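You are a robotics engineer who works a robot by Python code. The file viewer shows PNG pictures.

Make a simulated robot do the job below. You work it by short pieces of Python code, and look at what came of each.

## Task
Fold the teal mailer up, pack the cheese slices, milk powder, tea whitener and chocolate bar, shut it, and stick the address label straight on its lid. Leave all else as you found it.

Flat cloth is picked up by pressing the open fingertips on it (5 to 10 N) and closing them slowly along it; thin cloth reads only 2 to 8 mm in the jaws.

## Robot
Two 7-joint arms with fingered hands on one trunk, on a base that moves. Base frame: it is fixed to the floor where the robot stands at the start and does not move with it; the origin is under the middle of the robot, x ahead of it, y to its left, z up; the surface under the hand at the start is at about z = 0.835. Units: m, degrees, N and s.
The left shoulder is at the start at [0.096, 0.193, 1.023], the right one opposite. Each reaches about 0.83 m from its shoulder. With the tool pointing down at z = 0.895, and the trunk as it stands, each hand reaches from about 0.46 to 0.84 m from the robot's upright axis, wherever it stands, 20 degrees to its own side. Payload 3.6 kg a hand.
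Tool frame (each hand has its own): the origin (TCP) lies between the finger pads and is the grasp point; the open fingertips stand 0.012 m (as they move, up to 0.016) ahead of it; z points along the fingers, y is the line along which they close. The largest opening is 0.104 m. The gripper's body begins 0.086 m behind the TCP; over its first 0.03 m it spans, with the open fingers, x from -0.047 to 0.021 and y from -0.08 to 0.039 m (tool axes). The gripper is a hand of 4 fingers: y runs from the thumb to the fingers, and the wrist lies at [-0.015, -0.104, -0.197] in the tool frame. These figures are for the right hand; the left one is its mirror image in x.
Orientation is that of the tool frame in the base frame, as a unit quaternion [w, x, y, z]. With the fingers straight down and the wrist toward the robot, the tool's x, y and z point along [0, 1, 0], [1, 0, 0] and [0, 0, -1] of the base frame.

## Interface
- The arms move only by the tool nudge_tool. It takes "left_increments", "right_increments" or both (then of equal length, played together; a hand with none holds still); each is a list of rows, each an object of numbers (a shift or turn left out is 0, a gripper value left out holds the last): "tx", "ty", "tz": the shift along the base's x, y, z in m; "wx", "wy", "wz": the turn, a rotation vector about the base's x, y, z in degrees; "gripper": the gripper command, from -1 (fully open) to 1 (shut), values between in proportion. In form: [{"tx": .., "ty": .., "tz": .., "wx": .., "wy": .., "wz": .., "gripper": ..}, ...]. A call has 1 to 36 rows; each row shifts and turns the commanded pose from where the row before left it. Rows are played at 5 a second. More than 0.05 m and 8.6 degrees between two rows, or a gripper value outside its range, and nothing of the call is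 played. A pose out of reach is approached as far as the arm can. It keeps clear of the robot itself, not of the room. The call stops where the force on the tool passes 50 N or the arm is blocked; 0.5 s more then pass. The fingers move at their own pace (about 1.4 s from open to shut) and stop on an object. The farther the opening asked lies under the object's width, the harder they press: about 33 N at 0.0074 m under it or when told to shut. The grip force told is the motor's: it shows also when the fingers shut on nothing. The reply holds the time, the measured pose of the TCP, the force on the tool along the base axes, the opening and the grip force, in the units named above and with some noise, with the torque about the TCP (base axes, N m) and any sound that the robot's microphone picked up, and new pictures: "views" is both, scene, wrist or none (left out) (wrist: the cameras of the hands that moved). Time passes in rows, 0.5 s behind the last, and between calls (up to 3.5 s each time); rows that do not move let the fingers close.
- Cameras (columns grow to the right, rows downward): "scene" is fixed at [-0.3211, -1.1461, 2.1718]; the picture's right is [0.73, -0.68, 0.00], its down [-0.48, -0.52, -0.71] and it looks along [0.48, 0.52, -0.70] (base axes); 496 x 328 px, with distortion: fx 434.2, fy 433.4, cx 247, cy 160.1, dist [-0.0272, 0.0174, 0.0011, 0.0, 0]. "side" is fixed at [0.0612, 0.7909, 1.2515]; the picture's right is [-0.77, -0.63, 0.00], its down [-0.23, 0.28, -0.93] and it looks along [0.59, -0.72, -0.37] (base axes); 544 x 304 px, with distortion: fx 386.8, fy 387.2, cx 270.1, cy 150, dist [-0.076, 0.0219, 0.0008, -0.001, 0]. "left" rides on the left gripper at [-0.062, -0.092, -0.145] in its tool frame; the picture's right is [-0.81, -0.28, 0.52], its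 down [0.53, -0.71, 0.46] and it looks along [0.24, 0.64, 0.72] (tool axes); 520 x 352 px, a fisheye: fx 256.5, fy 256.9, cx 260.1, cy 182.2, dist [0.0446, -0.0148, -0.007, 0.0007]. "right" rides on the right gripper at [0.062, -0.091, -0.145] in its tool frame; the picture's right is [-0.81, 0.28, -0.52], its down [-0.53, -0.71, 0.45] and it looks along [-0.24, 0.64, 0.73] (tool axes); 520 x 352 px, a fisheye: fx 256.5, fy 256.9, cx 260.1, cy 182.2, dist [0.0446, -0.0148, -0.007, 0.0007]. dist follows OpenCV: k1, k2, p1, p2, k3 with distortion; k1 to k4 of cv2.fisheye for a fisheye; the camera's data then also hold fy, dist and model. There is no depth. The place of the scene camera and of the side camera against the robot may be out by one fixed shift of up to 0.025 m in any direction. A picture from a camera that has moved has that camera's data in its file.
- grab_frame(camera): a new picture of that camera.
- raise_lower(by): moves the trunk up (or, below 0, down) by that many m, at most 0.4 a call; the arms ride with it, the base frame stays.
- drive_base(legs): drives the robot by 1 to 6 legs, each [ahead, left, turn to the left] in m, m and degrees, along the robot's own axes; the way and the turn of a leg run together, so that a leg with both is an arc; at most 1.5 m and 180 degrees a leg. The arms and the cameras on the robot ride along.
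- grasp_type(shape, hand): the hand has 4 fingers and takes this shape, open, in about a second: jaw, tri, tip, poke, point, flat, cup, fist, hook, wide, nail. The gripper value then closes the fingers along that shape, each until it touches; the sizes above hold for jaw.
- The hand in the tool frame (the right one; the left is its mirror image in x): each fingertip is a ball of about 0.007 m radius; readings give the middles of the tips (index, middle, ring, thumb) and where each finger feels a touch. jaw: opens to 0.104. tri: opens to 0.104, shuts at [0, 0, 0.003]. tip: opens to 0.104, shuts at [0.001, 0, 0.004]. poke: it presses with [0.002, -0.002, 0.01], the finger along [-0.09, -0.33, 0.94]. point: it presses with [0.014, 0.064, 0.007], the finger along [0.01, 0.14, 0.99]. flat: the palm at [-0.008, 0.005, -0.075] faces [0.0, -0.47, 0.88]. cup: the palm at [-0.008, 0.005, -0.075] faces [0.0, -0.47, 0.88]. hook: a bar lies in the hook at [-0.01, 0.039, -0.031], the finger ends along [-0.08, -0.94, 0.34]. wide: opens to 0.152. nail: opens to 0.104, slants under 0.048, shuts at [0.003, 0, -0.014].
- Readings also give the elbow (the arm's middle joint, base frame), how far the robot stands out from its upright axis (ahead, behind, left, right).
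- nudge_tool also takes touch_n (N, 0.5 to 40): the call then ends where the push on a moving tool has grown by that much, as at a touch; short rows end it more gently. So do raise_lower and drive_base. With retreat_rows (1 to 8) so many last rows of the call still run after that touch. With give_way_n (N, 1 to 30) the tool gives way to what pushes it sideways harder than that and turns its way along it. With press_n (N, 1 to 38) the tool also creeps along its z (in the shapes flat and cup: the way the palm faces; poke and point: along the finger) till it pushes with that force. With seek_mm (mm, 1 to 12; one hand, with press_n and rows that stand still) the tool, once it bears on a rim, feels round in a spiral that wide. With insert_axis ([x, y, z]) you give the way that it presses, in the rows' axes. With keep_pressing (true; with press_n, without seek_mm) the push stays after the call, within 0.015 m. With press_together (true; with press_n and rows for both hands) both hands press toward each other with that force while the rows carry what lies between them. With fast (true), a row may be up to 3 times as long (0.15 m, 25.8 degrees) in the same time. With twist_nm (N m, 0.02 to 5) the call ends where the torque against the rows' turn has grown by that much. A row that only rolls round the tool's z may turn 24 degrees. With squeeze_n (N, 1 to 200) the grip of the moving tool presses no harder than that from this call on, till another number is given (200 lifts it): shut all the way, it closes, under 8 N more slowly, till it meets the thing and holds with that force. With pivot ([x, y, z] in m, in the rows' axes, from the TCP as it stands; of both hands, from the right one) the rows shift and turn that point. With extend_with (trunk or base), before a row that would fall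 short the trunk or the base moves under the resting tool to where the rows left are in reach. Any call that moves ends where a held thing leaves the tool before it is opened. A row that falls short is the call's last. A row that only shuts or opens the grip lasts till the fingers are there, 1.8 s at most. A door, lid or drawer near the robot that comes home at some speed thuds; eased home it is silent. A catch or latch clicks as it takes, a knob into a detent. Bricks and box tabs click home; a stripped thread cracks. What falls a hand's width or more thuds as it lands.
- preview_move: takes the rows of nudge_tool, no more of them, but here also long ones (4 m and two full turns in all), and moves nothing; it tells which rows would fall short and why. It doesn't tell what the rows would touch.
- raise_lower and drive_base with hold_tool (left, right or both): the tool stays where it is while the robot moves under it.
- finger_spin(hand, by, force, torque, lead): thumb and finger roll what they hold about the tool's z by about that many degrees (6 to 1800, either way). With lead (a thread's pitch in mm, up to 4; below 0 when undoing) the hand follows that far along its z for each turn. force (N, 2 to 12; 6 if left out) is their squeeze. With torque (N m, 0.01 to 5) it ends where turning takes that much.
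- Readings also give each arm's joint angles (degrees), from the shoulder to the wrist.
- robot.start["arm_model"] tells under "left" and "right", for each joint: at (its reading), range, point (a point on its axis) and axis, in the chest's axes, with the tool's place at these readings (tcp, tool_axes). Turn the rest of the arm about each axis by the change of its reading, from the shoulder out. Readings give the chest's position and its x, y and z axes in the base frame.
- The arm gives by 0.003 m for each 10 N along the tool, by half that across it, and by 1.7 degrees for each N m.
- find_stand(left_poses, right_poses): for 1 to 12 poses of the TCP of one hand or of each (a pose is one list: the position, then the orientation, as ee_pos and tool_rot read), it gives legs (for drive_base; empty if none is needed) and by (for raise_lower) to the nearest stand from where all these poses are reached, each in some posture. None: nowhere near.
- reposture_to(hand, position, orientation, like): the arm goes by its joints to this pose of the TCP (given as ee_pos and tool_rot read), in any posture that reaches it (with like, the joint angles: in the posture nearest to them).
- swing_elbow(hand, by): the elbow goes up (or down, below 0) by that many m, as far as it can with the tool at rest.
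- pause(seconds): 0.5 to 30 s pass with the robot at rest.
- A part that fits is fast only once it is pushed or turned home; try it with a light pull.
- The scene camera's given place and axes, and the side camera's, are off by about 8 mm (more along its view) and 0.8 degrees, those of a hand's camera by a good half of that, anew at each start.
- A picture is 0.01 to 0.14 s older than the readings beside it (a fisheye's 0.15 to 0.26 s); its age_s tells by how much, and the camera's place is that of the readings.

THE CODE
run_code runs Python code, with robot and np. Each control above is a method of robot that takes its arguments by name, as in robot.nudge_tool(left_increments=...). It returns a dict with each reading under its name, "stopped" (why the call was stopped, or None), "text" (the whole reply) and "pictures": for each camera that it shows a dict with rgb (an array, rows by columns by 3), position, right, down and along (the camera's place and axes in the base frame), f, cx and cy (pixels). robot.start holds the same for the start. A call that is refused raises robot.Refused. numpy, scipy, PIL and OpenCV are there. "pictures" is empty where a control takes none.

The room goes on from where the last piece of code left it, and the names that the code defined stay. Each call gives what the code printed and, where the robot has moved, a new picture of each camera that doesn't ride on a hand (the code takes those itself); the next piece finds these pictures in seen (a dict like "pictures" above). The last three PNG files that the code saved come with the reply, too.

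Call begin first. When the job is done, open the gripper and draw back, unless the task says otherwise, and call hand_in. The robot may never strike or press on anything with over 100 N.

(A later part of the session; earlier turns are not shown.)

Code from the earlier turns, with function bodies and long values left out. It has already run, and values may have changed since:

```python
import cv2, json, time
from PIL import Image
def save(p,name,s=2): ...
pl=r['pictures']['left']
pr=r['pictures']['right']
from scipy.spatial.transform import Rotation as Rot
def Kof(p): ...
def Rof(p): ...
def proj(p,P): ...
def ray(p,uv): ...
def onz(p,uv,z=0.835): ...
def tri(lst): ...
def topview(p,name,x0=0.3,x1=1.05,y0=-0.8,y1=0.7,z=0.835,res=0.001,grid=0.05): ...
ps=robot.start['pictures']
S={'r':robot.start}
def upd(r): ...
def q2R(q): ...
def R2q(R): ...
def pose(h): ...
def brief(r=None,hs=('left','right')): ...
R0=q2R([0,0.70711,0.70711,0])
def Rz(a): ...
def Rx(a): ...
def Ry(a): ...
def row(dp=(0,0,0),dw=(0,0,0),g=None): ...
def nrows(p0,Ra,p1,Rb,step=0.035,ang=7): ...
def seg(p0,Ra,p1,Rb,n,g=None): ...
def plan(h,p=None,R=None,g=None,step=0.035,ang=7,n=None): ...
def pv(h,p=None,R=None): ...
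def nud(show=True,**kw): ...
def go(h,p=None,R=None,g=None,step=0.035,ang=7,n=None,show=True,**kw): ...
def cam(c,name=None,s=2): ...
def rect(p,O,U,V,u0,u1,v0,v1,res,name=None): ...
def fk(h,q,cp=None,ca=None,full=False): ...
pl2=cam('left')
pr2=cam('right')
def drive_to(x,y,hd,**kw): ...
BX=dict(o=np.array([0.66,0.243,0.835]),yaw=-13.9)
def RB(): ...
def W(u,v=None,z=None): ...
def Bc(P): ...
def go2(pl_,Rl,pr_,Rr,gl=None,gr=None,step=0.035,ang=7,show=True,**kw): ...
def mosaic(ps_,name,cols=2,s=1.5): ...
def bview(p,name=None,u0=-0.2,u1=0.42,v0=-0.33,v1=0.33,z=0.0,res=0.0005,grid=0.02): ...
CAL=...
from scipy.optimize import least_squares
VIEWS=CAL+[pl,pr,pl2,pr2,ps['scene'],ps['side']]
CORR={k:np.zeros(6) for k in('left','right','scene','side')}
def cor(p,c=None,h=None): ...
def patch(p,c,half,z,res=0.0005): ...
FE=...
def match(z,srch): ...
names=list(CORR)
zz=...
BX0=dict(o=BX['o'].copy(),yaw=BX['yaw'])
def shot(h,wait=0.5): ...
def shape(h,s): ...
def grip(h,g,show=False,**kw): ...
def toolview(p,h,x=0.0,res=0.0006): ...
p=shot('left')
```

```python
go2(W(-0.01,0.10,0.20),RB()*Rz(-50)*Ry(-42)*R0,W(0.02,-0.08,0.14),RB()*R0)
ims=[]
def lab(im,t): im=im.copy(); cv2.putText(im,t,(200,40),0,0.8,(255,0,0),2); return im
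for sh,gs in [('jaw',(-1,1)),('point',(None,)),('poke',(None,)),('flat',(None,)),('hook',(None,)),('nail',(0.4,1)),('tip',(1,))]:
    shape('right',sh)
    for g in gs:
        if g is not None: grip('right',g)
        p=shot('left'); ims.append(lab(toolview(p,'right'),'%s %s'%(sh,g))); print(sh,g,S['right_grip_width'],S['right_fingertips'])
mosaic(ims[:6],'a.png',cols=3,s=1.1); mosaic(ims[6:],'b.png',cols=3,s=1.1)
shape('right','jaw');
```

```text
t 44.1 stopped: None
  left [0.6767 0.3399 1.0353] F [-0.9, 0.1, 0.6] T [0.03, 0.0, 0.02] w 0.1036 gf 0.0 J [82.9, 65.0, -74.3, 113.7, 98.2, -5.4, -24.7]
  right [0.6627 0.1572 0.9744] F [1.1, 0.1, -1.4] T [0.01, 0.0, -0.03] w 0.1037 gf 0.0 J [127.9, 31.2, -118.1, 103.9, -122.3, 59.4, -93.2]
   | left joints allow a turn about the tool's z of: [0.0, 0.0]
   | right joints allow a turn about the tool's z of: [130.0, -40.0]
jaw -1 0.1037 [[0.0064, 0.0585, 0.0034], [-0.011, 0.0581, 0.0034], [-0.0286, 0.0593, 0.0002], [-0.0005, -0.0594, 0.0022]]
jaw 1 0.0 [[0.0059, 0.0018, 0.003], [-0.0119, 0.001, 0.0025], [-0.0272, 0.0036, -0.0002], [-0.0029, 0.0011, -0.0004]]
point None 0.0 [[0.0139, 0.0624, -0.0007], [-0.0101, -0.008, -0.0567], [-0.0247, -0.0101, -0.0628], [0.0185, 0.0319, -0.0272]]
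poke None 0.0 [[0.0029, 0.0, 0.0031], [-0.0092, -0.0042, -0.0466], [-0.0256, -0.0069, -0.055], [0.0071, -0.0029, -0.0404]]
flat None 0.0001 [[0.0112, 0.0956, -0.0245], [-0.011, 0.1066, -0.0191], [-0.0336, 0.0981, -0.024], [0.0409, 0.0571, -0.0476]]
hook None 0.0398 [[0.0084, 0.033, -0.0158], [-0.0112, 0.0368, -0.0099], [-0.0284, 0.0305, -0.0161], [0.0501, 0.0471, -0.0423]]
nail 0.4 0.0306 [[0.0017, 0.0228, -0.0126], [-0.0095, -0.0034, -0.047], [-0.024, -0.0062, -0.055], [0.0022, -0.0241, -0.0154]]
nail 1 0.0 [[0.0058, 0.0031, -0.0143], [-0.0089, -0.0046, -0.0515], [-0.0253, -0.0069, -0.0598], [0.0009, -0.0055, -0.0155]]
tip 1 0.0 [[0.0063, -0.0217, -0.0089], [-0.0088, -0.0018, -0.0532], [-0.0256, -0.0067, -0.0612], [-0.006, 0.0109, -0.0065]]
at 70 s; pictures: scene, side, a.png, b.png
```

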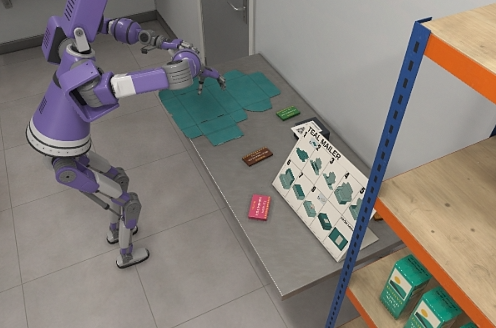

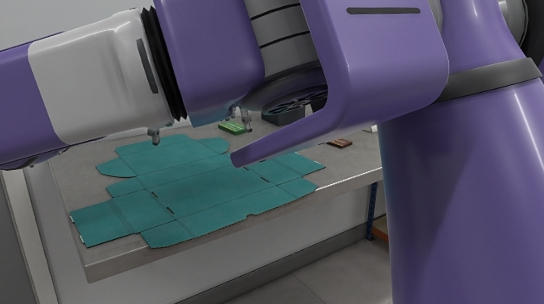

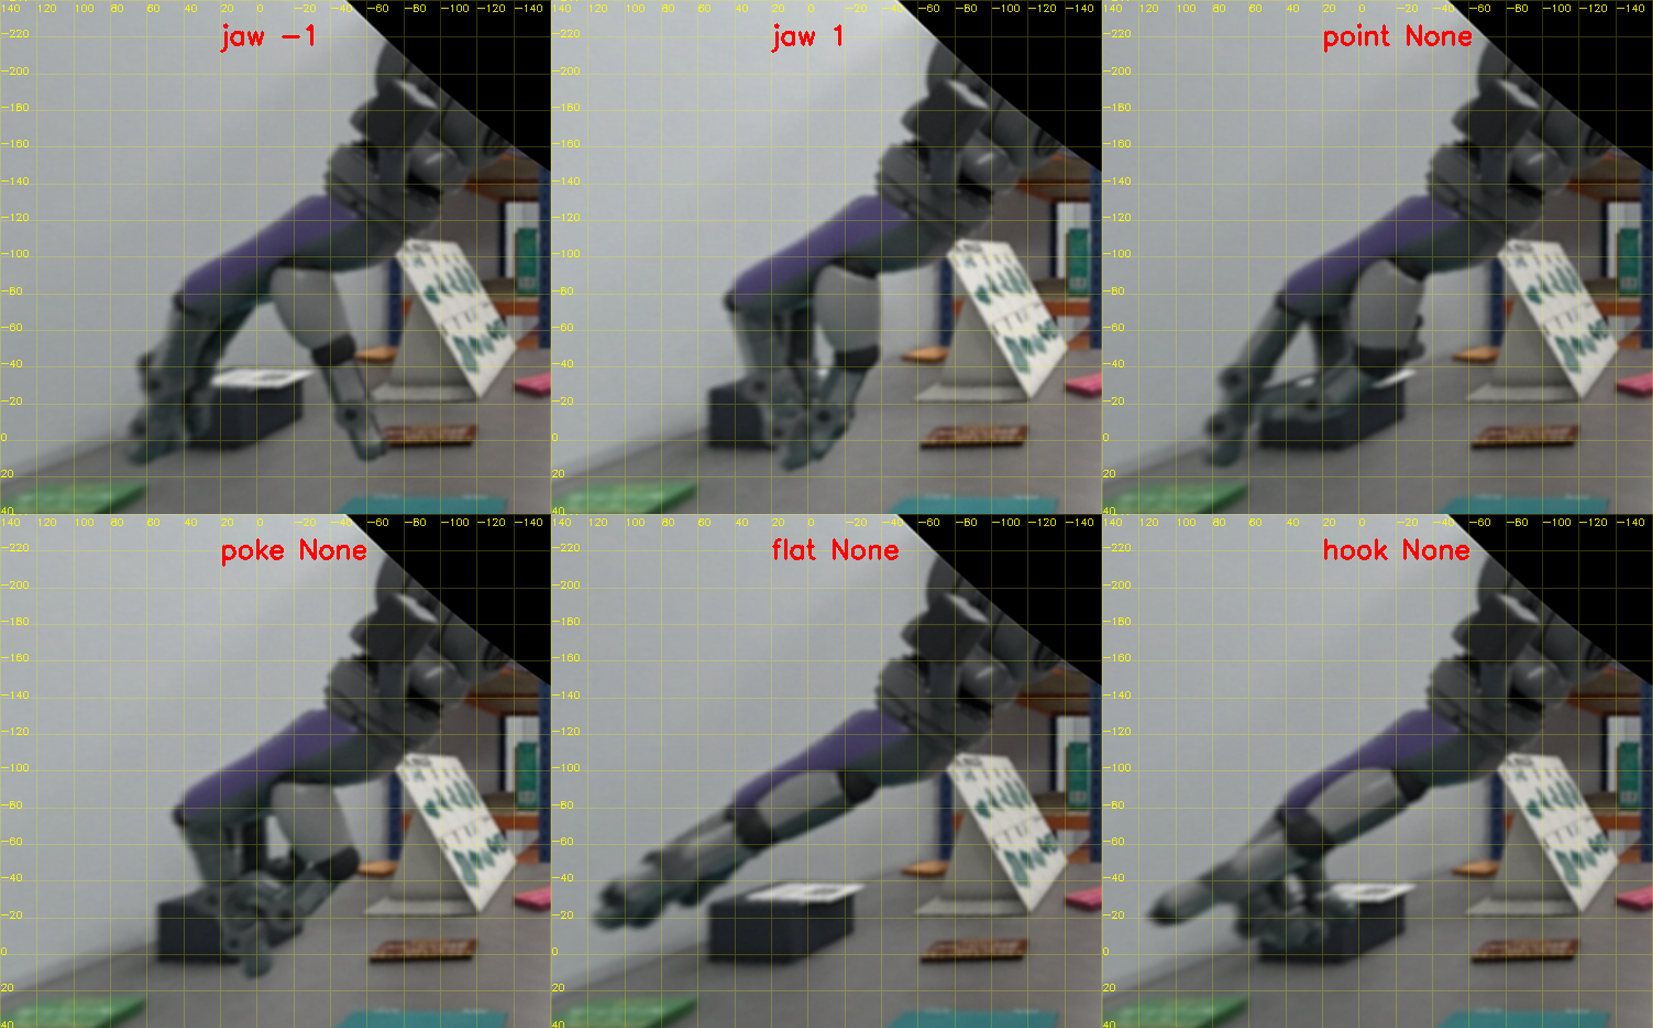

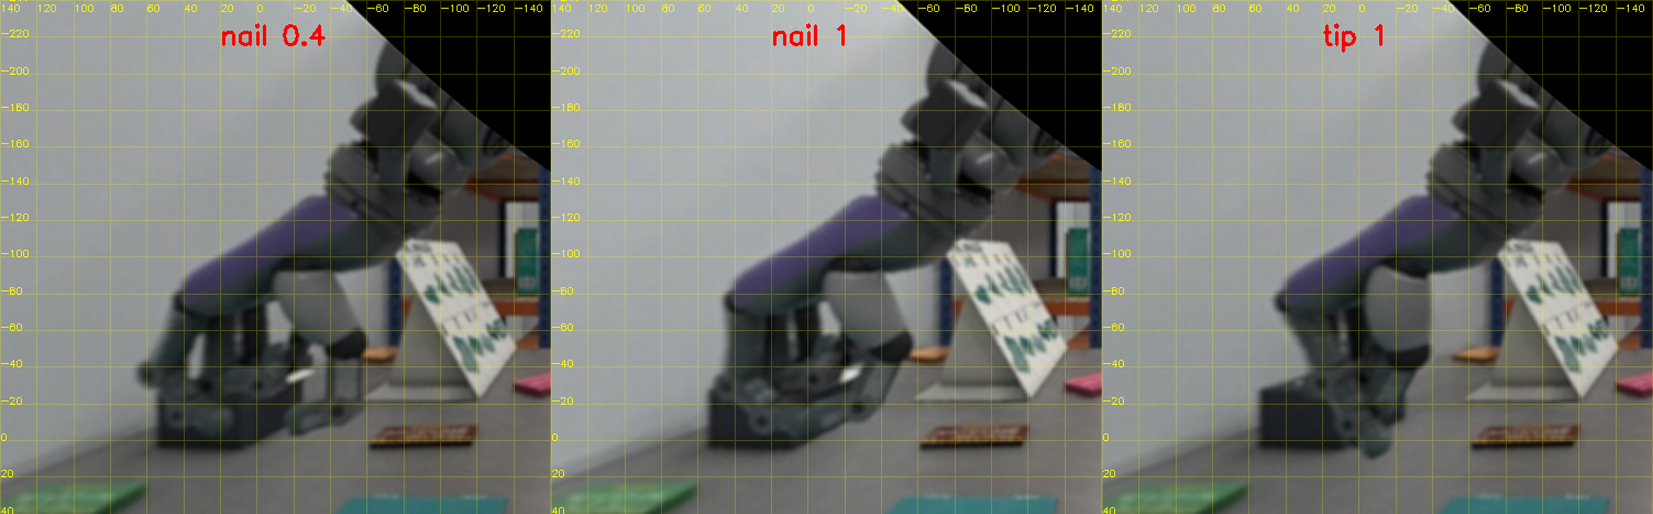

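```python
A=dict(f=0,b=0,efl=0,efr=0,ebl=0,ebr=0,lid=0,wl=0,wr=0,t=0,sl=0,sr=0,pl=0,pr=0,il=0,ir=0)
def hinge(p,ax,a):
    T=np.eye(4); R=Rot.from_rotvec(np.array(ax,float)*np.radians(a)).as_matrix(); p=np.array([p[0],p[1],0.]); T[:3,:3]=R; T[:3,3]=p-R@p; return T
def panels(A):
    P={}; I=np.eye(4)
    def add(n,T,pts): pts=np.array(pts,float)/1000; P[n]=(np.c_[pts,np.zeros(len(pts)),np.ones(len(pts))]@T.T)[:,:3]; P['T'+n]=T
    add('base',I,[(-81,128.5),(81,128.5),(81,-128.5),(-81,-128.5)])
    Tf=hinge((-.081,0),(0,1,0),A['f']); add('f',Tf,[(-81,126),(-163,126),(-163,-126),(-81,-126)])
    Tb=hinge((.081,0),(0,-1,0),A['b']); add('b',Tb,[(81,126),(162,126),(162,-126),(81,-126)])
    Tl=Tb@hinge((.162,0),(0,-1,0),A['lid']); add('lid',Tl,[(162,117.5),(322,117.5),(322,-117.5),(162,-117.5)])
    add('t',Tl@hinge((.322,0),(0,-1,0),A['t']),[(322,117),(385,113),(394,108),(398,98),(398,-98),(394,-108),(385,-113),(322,-117)])
    for s,n in((1,'l'),(-1,'r')):
        add('ef'+n,Tf@hinge((0,s*.1255),(s,0,0),A['ef'+n]),[(-85,s*125.5),(-85,s*202.5),(-146,s*202.5),(-158,s*178),(-161,s*125.5)])
        add('eb'+n,Tb@hinge((0,s*.1255),(s,0,0),A['eb'+n]),[(85,s*125.5),(85,s*202.5),(146,s*202.5),(157,s*178),(160,s*125.5)])
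        add('w'+n,Tl@hinge((0,s*.1175),(s,0,0),A['w'+n]),[(164,s*117.5),(168,s*137),(182,s*155),(205,s*175),(232,s*189),(292,s*189),(316,s*117.5)])
        Ts=hinge((0,s*.1285),(s,0,0),A['s'+n]); add('s'+n,Ts,[(-82,s*128.5),(-82,s*209.5),(82,s*209.5),(82,s*128.5)])
        Tp=Ts@hinge((0,s*.2095),(s,0,0),A['p'+n]); add('p'+n,Tp,[(-80,s*209.5),(-80,s*216.5),(80,s*216.5),(80,s*209.5)])
        add('i'+n,Tp@hinge((0,s*.2165),(s,0,0),A['i'+n]),[(-79,s*216.5),(-76.5,s*295.5),(76.5,s*295.5),(79,s*216.5)])
    return P
def overlay(p,A_=None,s=2,only=None,name=None,crop=None):
    im=cv2.resize(p['rgb'],None,fx=s,fy=s,interpolation=cv2.INTER_CUBIC); ov=im.copy()
    for n,pts in panels(A_ or A).items():
        if n[0]=='T' or (only and n not in only): continue
        q=np.concatenate([np.linspace(pts[i],pts[(i+1)%len(pts)],8) for i in range(len(pts))])
        uv=(proj(p,W(q))+0.5)*s-0.5
        for a,b in zip(uv[:-1],uv[1:]):
            if max(abs(a).max(),abs(b).max())<4000: cv2.line(ov,tuple(np.round(a*8).astype(int).tolist()),tuple(np.round(b*8).astype(int).tolist()),(255,230,0),1,cv2.LINE_AA,3)
    im=cv2.addWeighted(im,0.4,ov,0.6,0)
    if crop: im=im[int(crop[2]*s):int(crop[3]*s),int(crop[0]*s):int(crop[1]*s)]
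    if name: Image.fromarray(im).save(name)
    return im
def O(yaw=0,tilt=0,roll=0): return RB()*Rz(yaw)*Ry(-tilt)*Rx(roll)*R0
def TP(pos,R,tp=(0,0,0)): return W(pos)-R.apply(tp)
def tips(h): P,R=pose(h); return Bc(P+R.apply(np.array(S[h+'_fingertips'])))
def FB(h): return RB().inv().apply(S[h+'_wrist_force'])
def pathrows(h,poses,step=0.035,ang=7):
    p0,Ra=pose(h); rows=[]
    for it in poses:
        p1,Rb=it[0],it[1]; g=it[2] if len(it)>2 else None
        rows+=seg(p0,Ra,p1,Rb,nrows(p0,Ra,p1,Rb,step,ang),g); p0,Ra=np.array(p1),Rb
    return rows
def run(h,poses,step=0.035,ang=7,show=True,still=0,**kw):
    rows=pathrows(h,poses,step,ang)+[row()]*still
    while rows:
        r=nud(show=False,**{h+'_increments':rows[:36]},**kw); rows=rows[36:]
        if r['stopped']: break
    if show: brief(r,[h]); print('  tips',tips(h).round(4).tolist(),'FB',FB(h).round(1))
    return r
def pvp(h,poses):
    p0,Ra=pose(h); rows=[]
    for it in poses: rows+=seg(p0,Ra,it[0],it[1],1); p0,Ra=np.array(it[0]),it[1]
    t=robot.preview_move(**{h+'_increments':rows[:36]})['text']; print(h,t.split('\n')[0]); return t.startswith('every')
go2(W(-0.02,0.16,0.16),O(-45,0),W(-0.05,-0.2,0.15),O(20,0))
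r=upd(robot.drive_base(legs=[[-0.04,0,0]])); print(r['robot x, y, heading'],Bc([*r['robot x, y, heading'][:2],0.835]))
run('left',[(W(0.015,0.04,0.03),O(-60,0))])
run('left',[(W(0.015,0.04,0.002),O(-60,0))],step=0.004,touch_n=3)
p=shot('right'); overlay(p,name='a.png');
```

```text
t 72.8 stopped: None
  left [0.681  0.3983 0.9938] F [0.3, 0.0, -0.3] T [0.02, 0.0, -0.05] w 0.1036 gf 0.0 J [104.0, 57.4, -84.8, 106.1, 82.2, -51.9, 4.1]
  right [0.5662 0.0592 0.987 ] F [1.1, 0.1, -1.1] T [-0.01, -0.02, -0.01] w 0.1037 gf 0.0 J [134.4, 62.5, -124.1, 120.6, -119.0, 44.2, -128.4]
   | left joints allow a turn about the tool's z of: [160.0, -170.0]
   | right joints allow a turn about the tool's z of: [330.0, -20.0]
[0.0973, 0.3785, -13.5] [-0.5818 -0.0011  0.0004]
t 75.7 stopped: None
  left [0.6854 0.2747 0.8622] F [0.5, -0.4, -0.8] T [-0.03, 0.0, -0.03] w 0.1036 gf 0.0 J [92.6, 26.2, -85.9, 67.2, 91.0, -44.3, -26.0]
   | left joints allow a turn about the tool's z of: [40.0, -140.0]
  tips [[0.0395, -0.0147, 0.0244], [0.0532, -0.0062, 0.0229], [0.0685, 0.0015, 0.0274], [-0.0156, 0.09, 0.0253]] FB [ 0.6 -0.3 -0.8]
t 77.4 stopped: stopped in row 6 (left hand): the force on the tool changed by as much as was asked; the commanded pose now lies on the row's line, as far along as the tool got
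  left [0.6871 0.2747 0.849 ] F [0.9, -0.4, 0.3] T [0.0, 0.01, 0.0] w 0.1036 gf 0.1 J [90.9, 25.5, -85.5, 65.7, 90.4, -42.8, -27.7]
   | left_touch: [-, [0.0065, 0.0622, 0.0116], -, -]
   | left joints allow a turn about the tool's z of: [30.0, -140.0]
   | stopped in row 6 (left hand): the force on the tool changed by as much as was asked; the commanded pose now lies on the row's line, as far along as the tool got
  tips [[0.0412, -0.0143, 0.0116], [0.0549, -0.0058, 0.0103], [0.0701, 0.0019, 0.015], [-0.0139, 0.0905, 0.0116]] FB [ 1.  -0.2  0.3]
at 78 s; pictures: scene, side, a.png
```

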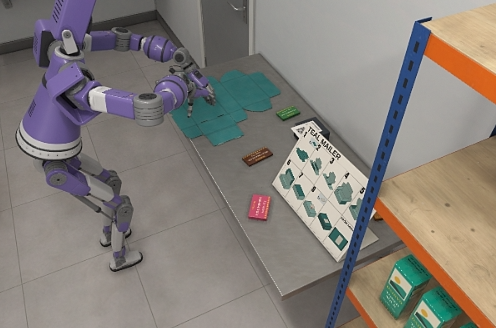

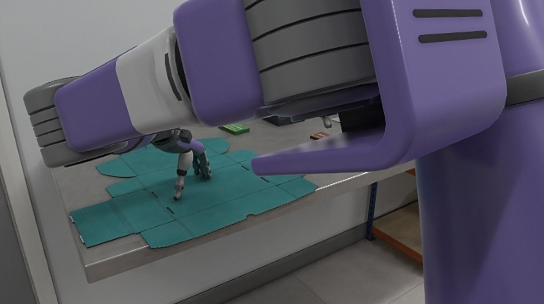

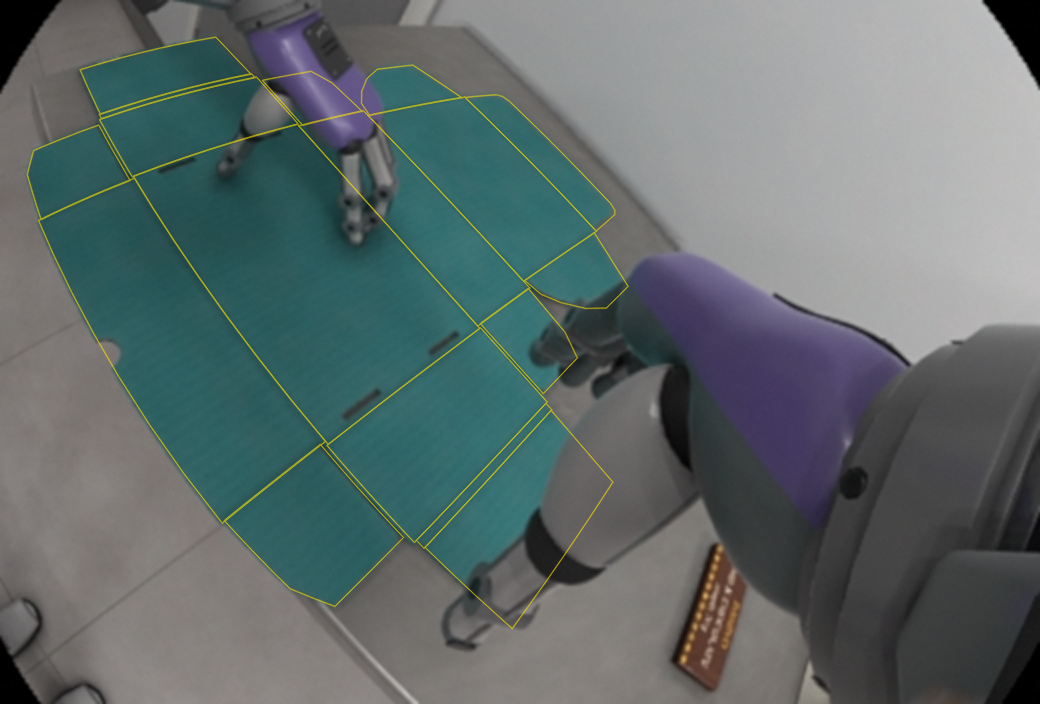

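```python
r=nud(left_increments=[row()]*6,press_n=8,keep_pressing=True); print(tips('left'))
shape('right','flat')
MID=np.array([-0.011,0.1066,-0.019])
def arcF(th,r=0.066,off=0.008,v=-0.05):
    t=np.radians(th); return np.array([-0.081-r*np.cos(t)-off*np.sin(t),v,0.001+r*np.sin(t)-off*np.cos(t)])
for yaw,tilt in((40,0),(55,0),(30,-10),(45,-10)):
    R=O(yaw,tilt)
    P=[(TP((-0.20,-0.08,0.08),R,MID),R),(TP((-0.185,-0.08,-0.015),R,MID),R),(TP((-0.158,-0.06,-0.015),R,MID),R)]+[(TP(arcF(t),R,MID),R) for t in range(0,121,15)]
    print(yaw,tilt); pvp('right',P)
```

```text
t 79.2 stopped: None
  left [0.6883 0.2743 0.8478] F [-1.4, 3.0, 9.8] T [-0.43, -0.2, -0.02] w 0.1038 gf 0.1 J [90.3, 25.7, -85.0, 65.6, 90.5, -41.9, -28.5]
   | left_touch: [-, [0.0082, 0.0604, 0.0119], -, [0.0, -0.0599, 0.0088]]
   | left joints allow a turn about the tool's z of: [30.0, -140.0]
[[ 0.0424 -0.0145  0.0115]
 [ 0.0552 -0.0049  0.0106]
 [ 0.0713  0.0017  0.0151]
 [-0.0132  0.0915  0.0097]]
40 0
right right hand would fall short: row 1 (row 1: joint 4 at its end (1 is at the shoulder); short by 0.058 m and 5.0 degrees; another posture of the arm reaches the last pose; with extend_with the robot looks for a place from which the rows are in reach)
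55 0
right every row is in reach
30 -10
right right hand would fall short: row 1, 2 (row 1: joint 4 at its end (1 is at the shoulder); short by 0.073 m and 5.0 degrees; another posture of the arm reaches the last pose; with extend_with the robot looks for a place from which the rows are in reach)
45 -10
right right hand would fall short: row 1 (row 1: joint 4 at its end (1 is at the shoulder); short by 0.028 m and 3.0 degrees; another posture of the arm reaches the last pose; with extend_with the robot looks for a place from which the rows are in reach)
at 80 s; pictures: scene, side
```

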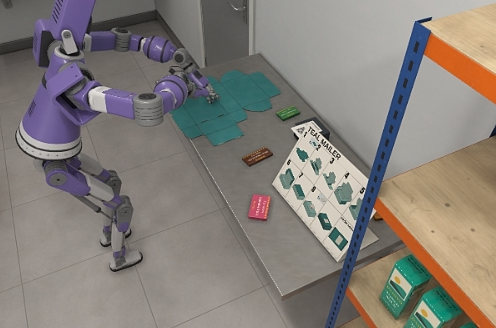

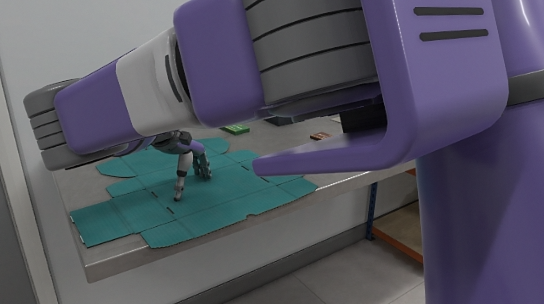

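```python
RING=np.array(S['right_fingertips'][2]); print(RING)
R=O(55,0)
P=[(TP((-0.15,-0.10,0.12),R,RING),R),(TP((-0.19,-0.09,0.05),R,RING),R),(TP((-0.185,-0.08,-0.018),R,RING),R)]
pvp('right',P); run('right',P)
run('right',[(TP((-0.154,-0.04,-0.018),R,RING),R)],step=0.008,touch_n=3)
overlay(shot('right'),name='a.png');overlay(shot('left'),name='b.png');
```

```text
[-0.0314  0.0928 -0.0189]
right every row is in reach
t 82.6 stopped: None
  right [0.3722 0.1685 0.7968] F [0.5, -0.3, 0.5] T [-0.01, -0.02, -0.01] w 0.0 gf 0.1 J [88.0, 65.3, -115.6, 127.7, -158.7, 29.1, -139.2]
   | left_touch: [-, [0.0072, 0.0648, 0.0112], -, [-0.0002, -0.0591, 0.0088]]
   | right joints allow a turn about the tool's z of: [10.0, -20.0]
  tips [[-0.2201, -0.0559, -0.0165], [-0.1944, -0.0583, -0.0179], [-0.1824, -0.0771, -0.0132], [-0.2646, -0.0695, 0.0088]] FB [ 0.6 -0.2  0.5]
t 85.0 stopped: stopped in row 6 (right hand): the force on the tool changed by as much as was asked; the commanded pose now lies on the row's line, as far along as the tool got
  right [0.4001 0.192  0.7976] F [-0.8, 1.1, -0.9] T [-0.08, -0.01, 0.16] w 0.0 gf 0.1 J [88.6, 58.6, -113.5, 124.9, -155.9, 32.0, -137.9]
   | left_touch: [-, [0.0074, 0.0615, 0.0116], -, [-0.0016, -0.0596, 0.0093]]
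   | right_touch: [-, -, [-0.0367, 0.0877, -0.0421], -]
   | right joints allow a turn about the tool's z of: [10.0, -20.0]
   | stopped in row 6 (right hand): the force on the tool changed by as much as was asked; the commanded pose now lies on the row's line, as far along as the tool got
  tips [[-0.1989, -0.0263, -0.0158], [-0.1732, -0.0286, -0.0173], [-0.1605, -0.0464, -0.0126], [-0.2433, -0.0399, 0.0095]] FB [-1.   0.9 -0.9]
at 87 s; pictures: scene, side, a.png, b.png
```

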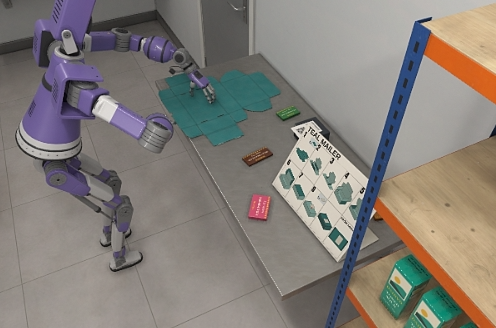

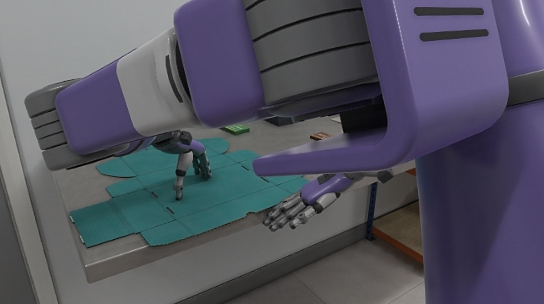

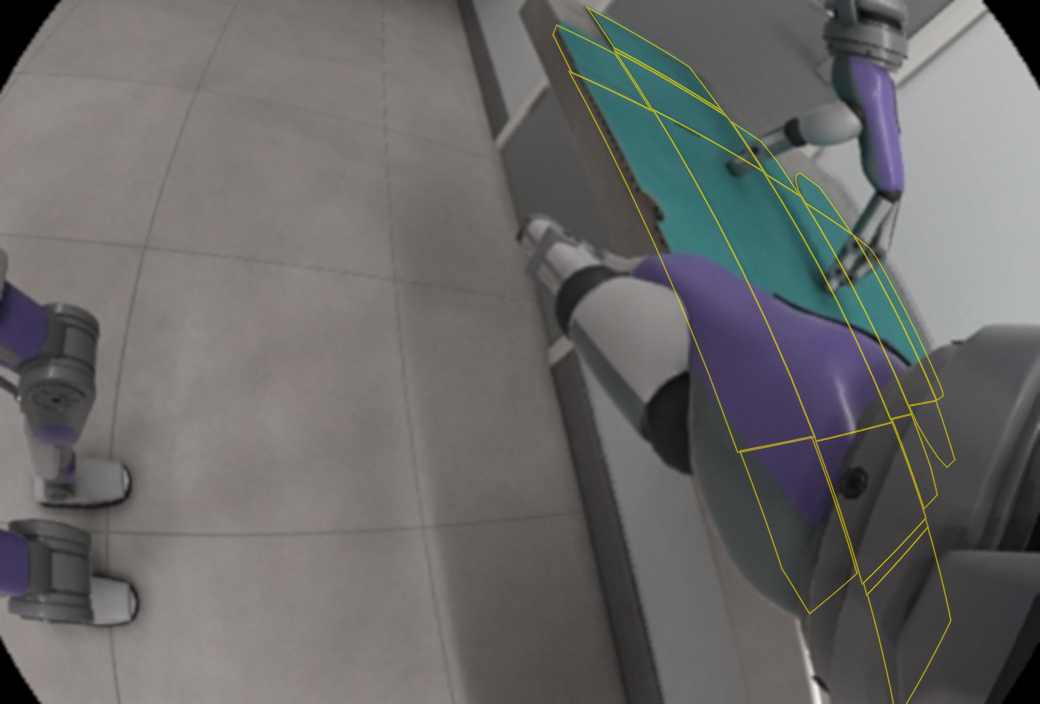

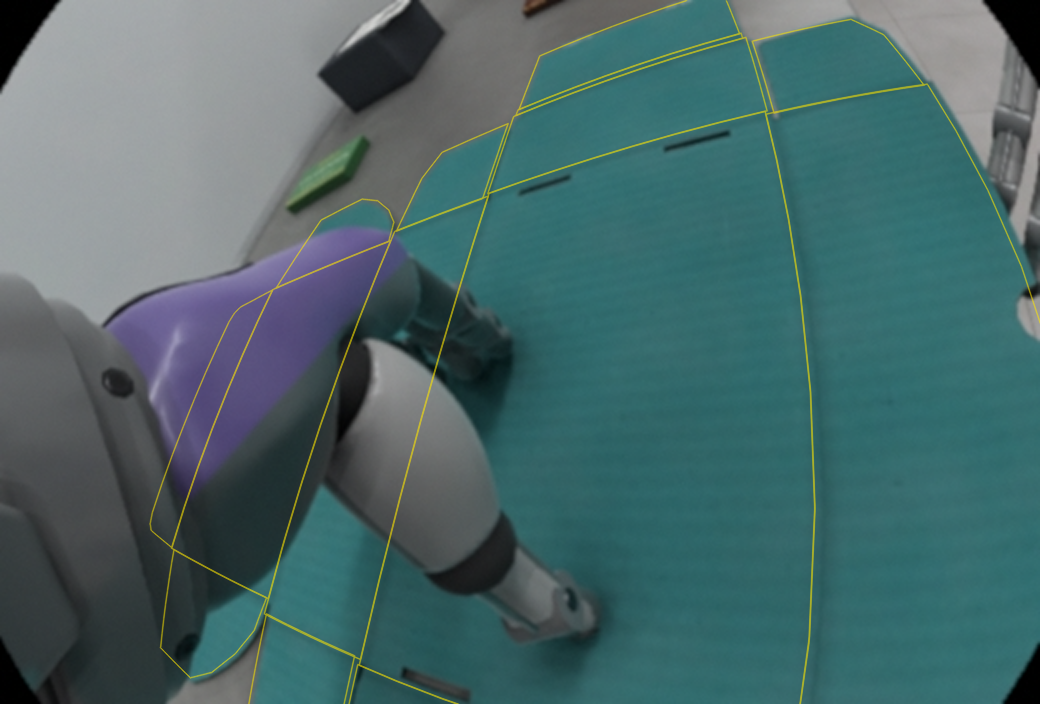

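```python
RING=np.array(S['right_fingertips'][2])
pts=[(-0.160,-0.046,-0.004),(-0.158,-0.046,0.006),(-0.153,-0.046,0.016),(-0.147,-0.046,0.027),(-0.140,-0.046,0.037),(-0.132,-0.046,0.046)]
run('right',[(TP(q,R,RING),R) for q in pts],step=0.008,touch_n=6,still=3)
print(tips('left'),FB('left'))
overlay(shot('right'),dict(A,f=50),name='a.png');overlay(shot('left'),dict(A,f=50),name='b.png');
```

```text
t 93.2 stopped: None
  right [0.4267 0.1862 0.8556] F [-2.8, -0.7, -2.7] T [-0.08, 0.15, 0.06] w 0.0 gf 0.1 J [100.9, 59.5, -114.1, 128.4, -139.2, 35.4, -144.8]
   | left_touch: [-, [0.0062, 0.0621, 0.0109], -, [-0.0038, -0.0608, 0.0093]]
   | right_touch: [-, -, [-0.0378, 0.0892, -0.0419], -]
   | right joints allow a turn about the tool's z of: [350.0, -20.0]
  tips [[-0.1709, -0.0257, 0.0413], [-0.1453, -0.0282, 0.0396], [-0.1327, -0.0482, 0.0443], [-0.2153, -0.0389, 0.067]] FB [-2.5 -1.4 -2.7]
[[ 0.0436 -0.0141  0.0123]
 [ 0.0571 -0.006   0.0111]
 [ 0.0726  0.0021  0.0159]
 [-0.0102  0.0874  0.012 ]] [2.5489 0.9398 7.9   ]
at 96 s; pictures: scene, side, a.png, b.png
```

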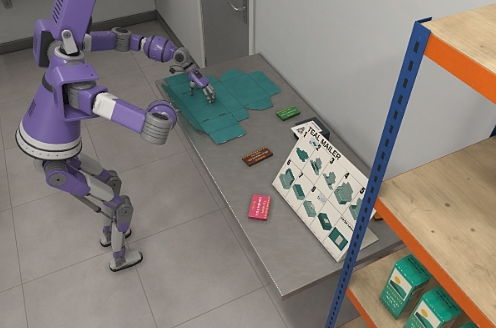

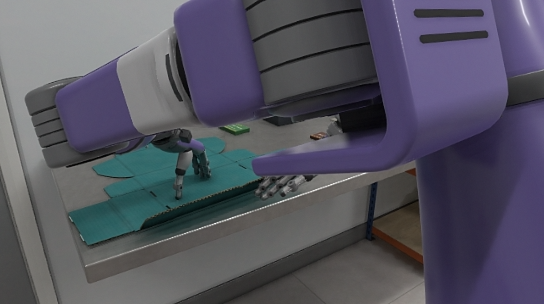

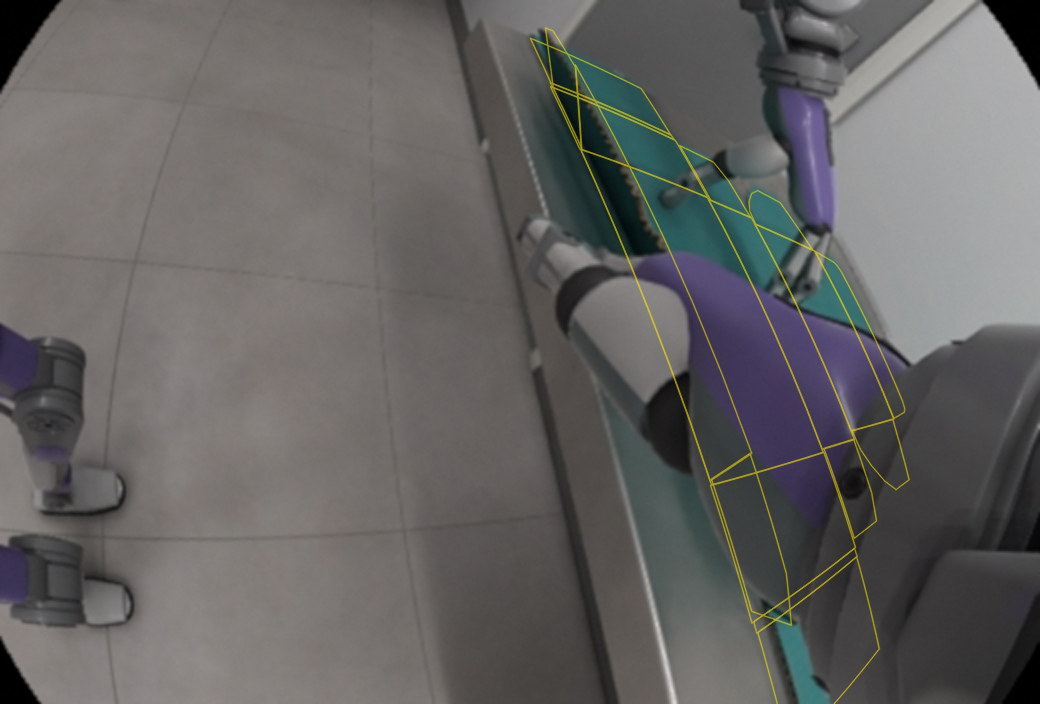

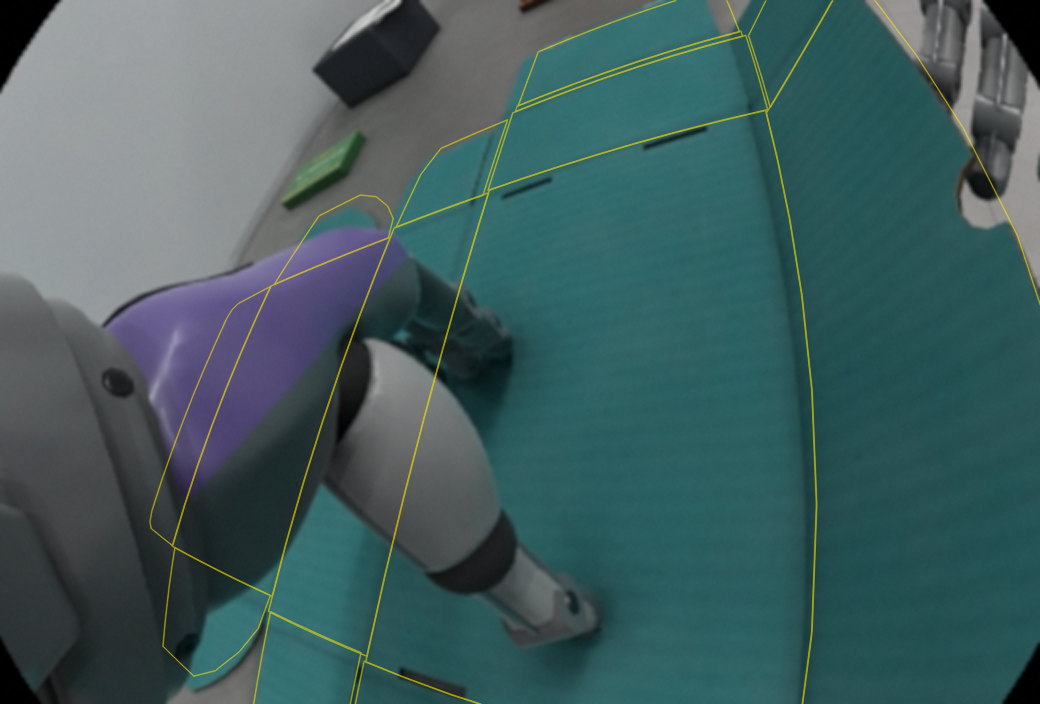

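```python
r=nud(left_increments=[row()]*8,press_n=18,keep_pressing=True); print(tips('left'))
SLOTS=[(0.043,0.122),(-0.043,0.122),(0.043,-0.122),(-0.043,-0.122)]
def teal(im): im=im.astype(np.float32); return (im[...,1]-im[...,0])/(im.sum(-1)/3+15)
def findslots(pics,srch=0.02,which=(0,1,2,3),verbose=True):
    out=[]
    T=np.ones((97,33),np.float32); T[16:81,12:21]=0; T=cv2.GaussianBlur(T,(0,0),2)
    for p in pics:
        for j in which:
            f=SLOTS[j]; I,ok=patch(p,f,0.025+srch,0.0); c=proj(p,W(f[0],f[1],0))[0]
            if not(8<c[0]<p['rgb'].shape[1]-8 and 8<c[1]<p['rgb'].shape[0]-8): continue
            tl=teal(I); m=cv2.matchTemplate(tl,T,cv2.TM_CCOEFF_NORMED); n0,n1=m.shape[0]//2,m.shape[1]//2; k=int(srch/0.0005)
            m=m[n0-k:n0+k+1,n1-k:n1+k+1]; _,mx,_,(cx,cy)=cv2.minMaxLoc(m)
            q=(f[0]-(cy-k)*0.0005,f[1]-(cx-k)*0.0005)
            if verbose: print('  slot',p['hand'],j,round(mx,2),np.round(np.array(q)-f,4))
            if mx>0.7: out.append((f,q))
    return out
def setpose(pairs):
    a=np.array([p[0] for p in pairs]);b=np.array([p[1] for p in pairs]); ca,cb=a.mean(0),b.mean(0); a=a-ca;b=b-cb
    th=np.arctan2((a[:,0]*b[:,1]-a[:,1]*b[:,0]).sum(),(a*b).sum()) if abs(a).max()>0.01 else 0
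    Rm=np.array([[np.cos(th),-np.sin(th)],[np.sin(th),np.cos(th)]]); t=cb-Rm@ca
    BX['o']=W(t[0],t[1],0); BX['yaw']+=np.degrees(th); print('shift',t.round(4),'turn',round(np.degrees(th),2),'res',abs(a@Rm.T-b).max().round(4),BX)
pL=shot('left'); pS=shot('side',0)
setpose(findslots([pL,pS]))
overlay(pL,dict(A,f=50),name='a.png');overlay(pS,dict(A,f=50),name='b.png',s=4,crop=(40,340,120,290));
```

```text
t 100.0 stopped: None
  left [0.6902 0.2738 0.8478] F [-1.8, 3.8, 17.7] T [-0.53, -0.26, 0.04] w 0.0927 gf 0.1 J [90.0, 25.5, -84.5, 65.1, 90.4, -41.7, -28.9]
   | left_touch: [-, [0.0072, 0.0618, 0.0124], -, [-0.0051, -0.0616, 0.008]]
   | right_touch: [-, -, [-0.0392, 0.0956, -0.0403], -]
   | left joints allow a turn about the tool's z of: [30.0, -140.0]
[[ 0.0446 -0.0145  0.0117]
 [ 0.0583 -0.0057  0.011 ]
 [ 0.0734  0.0019  0.0154]
 [-0.0113  0.0882  0.0103]]
  slot left 0 0.48 [0.001  0.0025]
  slot left 2 0.53 [0.0055 0.006 ]
  slot left 3 0.55 [ 0.0095 -0.0035]
  slot side 0 0.72 [-0.004   0.0035]
  slot side 1 0.32 [0.0055 0.001 ]
  slot side 2 0.63 [0.0025 0.007 ]
  slot side 3 0.36 [-0.014   0.0165]
shift [-0.004   0.0035] turn 0.0 res 0.0 {'o': array([0.6593, 0.2442, 0.8346]), 'yaw': np.float64(-13.9)}
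at 101 s; pictures: scene, side, a.png, b.png
```

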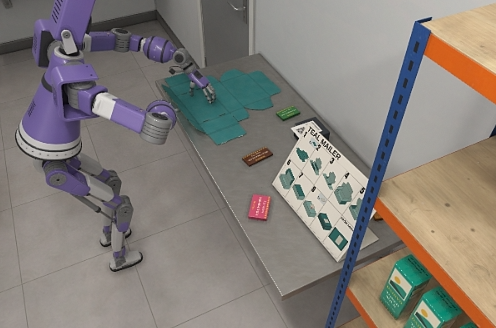

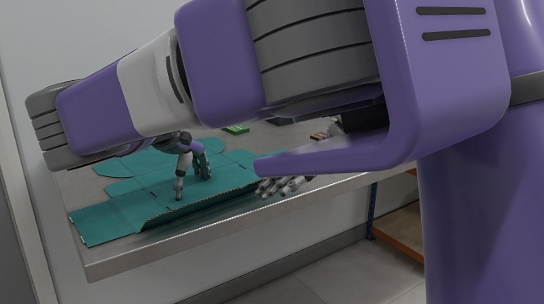

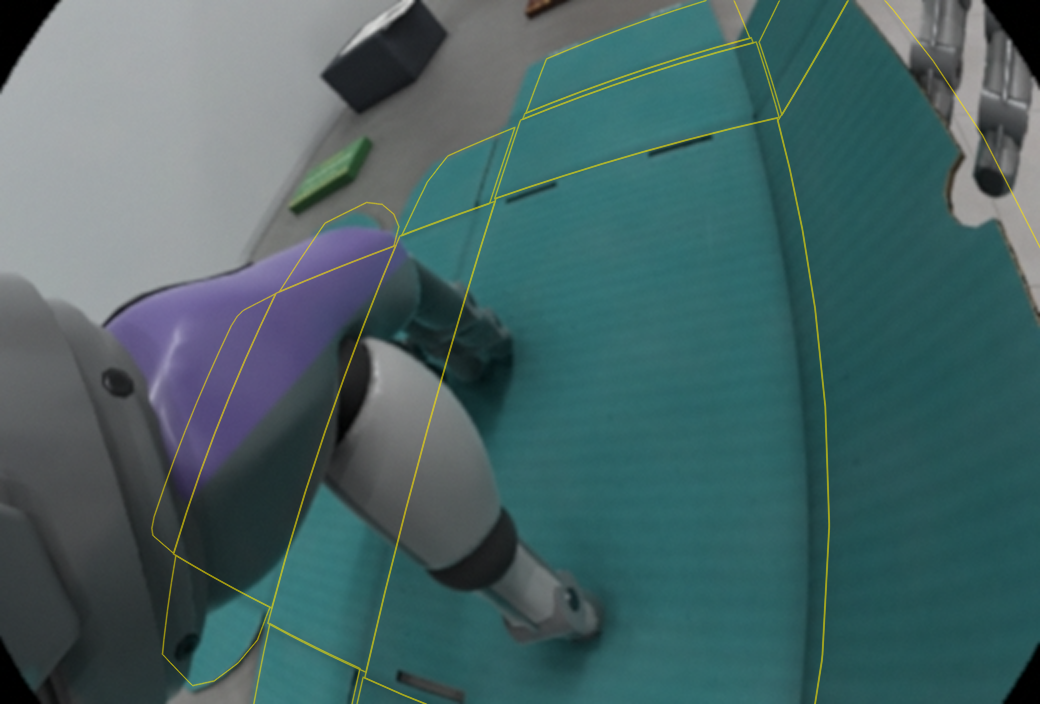

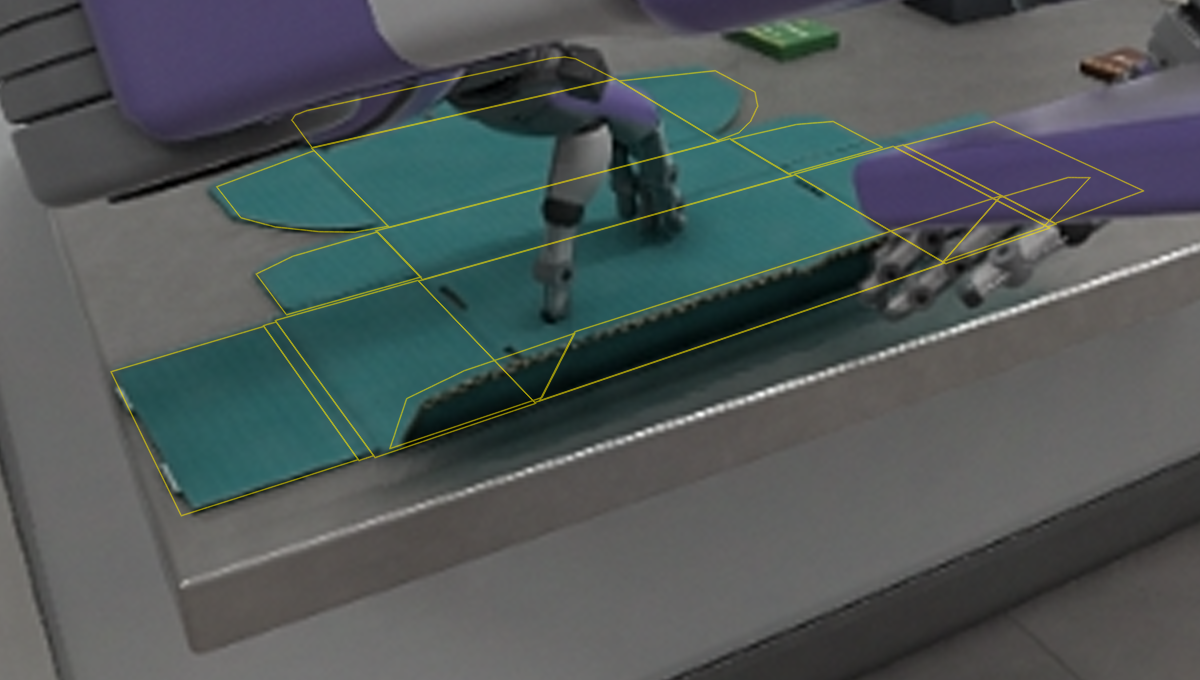

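```python
BX.update(o=BX0['o'].copy(),yaw=BX0['yaw']); BX['o']=W(0.004,0.001,0); BX['yaw']+=2.0
R=pose('right')[1]
for ths in((62,70,78),(86,93,100)):
    run('right',[(TP(arcF(t,r=0.067,off=0.009,v=-0.046),R,RING),R) for t in ths],step=0.008,touch_n=8,still=4)
    print(tips('left')[3],FB('left'))
pL=shot('left');overlay(pL,dict(A,f=100),name='a.png')
run('right',[(TP(arcF(t,r=0.067,off=0.009,v=-0.046),R,RING),R) for t in (90,80)],step=0.008,still=4)
run('right',[(TP((-0.15,-0.05,0.065),R,RING),R)],step=0.008,still=4)
pL=shot('left');overlay(pL,dict(A,f=70),name='b.png'); pS=shot('side',0);overlay(pS,dict(A,f=70),name='c.png',s=4,crop=(40,340,120,290));
```

```text
t 106.3 stopped: None
  right [0.4583 0.1772 0.8754] F [-4.2, 1.3, -2.0] T [-0.11, 0.1, 0.3] w 0.0 gf 0.1 J [108.5, 56.9, -116.7, 123.6, -127.8, 32.6, -151.5]
   | left_touch: [-, [0.0078, 0.0635, 0.0109], -, [-0.0044, -0.063, 0.0077]]
   | right_touch: [-, -, [-0.0372, 0.1052, -0.0228], -]
   | right joints allow a turn about the tool's z of: [350.0, -10.0]
  tips [[-0.1431, -0.0232, 0.0603], [-0.118, -0.0257, 0.0594], [-0.1059, -0.0459, 0.0642], [-0.1883, -0.0343, 0.0866]] FB [-4.4  0.4 -2. ]
[-0.0103  0.0883  0.0102] [ 0.6437  0.34   17.4   ]
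t 109.0 stopped: None
  right [0.4859 0.1724 0.8807] F [-2.8, 0.9, -0.7] T [-0.04, -0.06, 0.2] w 0.0 gf 0.0 J [110.5, 54.5, -117.0, 118.4, -120.9, 30.2, -156.1]
   | left_touch: [-, [0.0086, 0.0629, 0.0108], -, [-0.0032, -0.0624, 0.008]]
   | right_touch: [-, -, [-0.0374, 0.1049, -0.0234], -]
   | right joints allow a turn about the tool's z of: [350.0, -10.0]
  tips [[-0.1144, -0.0229, 0.0666], [-0.0893, -0.0256, 0.0656], [-0.0766, -0.0452, 0.0695], [-0.1596, -0.034, 0.0928]] FB [-2.9  0.3 -0.7]
[-0.0107  0.0866  0.0105] [ 1.6845 -1.689  17.7   ]
t 113.4 stopped: None
  right [0.4618 0.1754 0.8757] F [-1.0, -0.7, 0.2] T [0.01, -0.03, 0.06] w 0.0 gf 0.1 J [108.0, 56.9, -115.9, 123.0, -127.4, 32.8, -151.7]
   | left_touch: [-, [0.0075, 0.062, 0.0108], -, [-0.0039, -0.0637, 0.0084]]
   | right_touch: [-, -, [-0.037, 0.1031, -0.0214], -]
   | right joints allow a turn about the tool's z of: [350.0, -10.0]
  tips [[-0.138, -0.0231, 0.0608], [-0.1135, -0.0274, 0.0597], [-0.1033, -0.0502, 0.061], [-0.1838, -0.0355, 0.0871]] FB [-0.8 -0.9  0.2]
t 115.9 stopped: None
  right [0.4146 0.1829 0.8753] F [-0.3, -0.2, -0.2] T [0.03, 0.01, 0.03] w 0.0 gf 0.0 J [103.5, 62.6, -114.5, 132.4, -137.3, 36.9, -145.8]
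   | left_touch: [-, [0.0085, 0.0617, 0.01], -, [-0.0037, -0.0642, 0.0073]]
   | right joints allow a turn about the tool's z of: [340.0, -10.0]
  tips [[-0.1868, -0.0259, 0.0619], [-0.1612, -0.0298, 0.0593], [-0.1494, -0.0506, 0.0634], [-0.2316, -0.0379, 0.0867]] FB [-0.3 -0.3 -0.2]
at 118 s; pictures: scene, side, a.png, b.png, c.png
```

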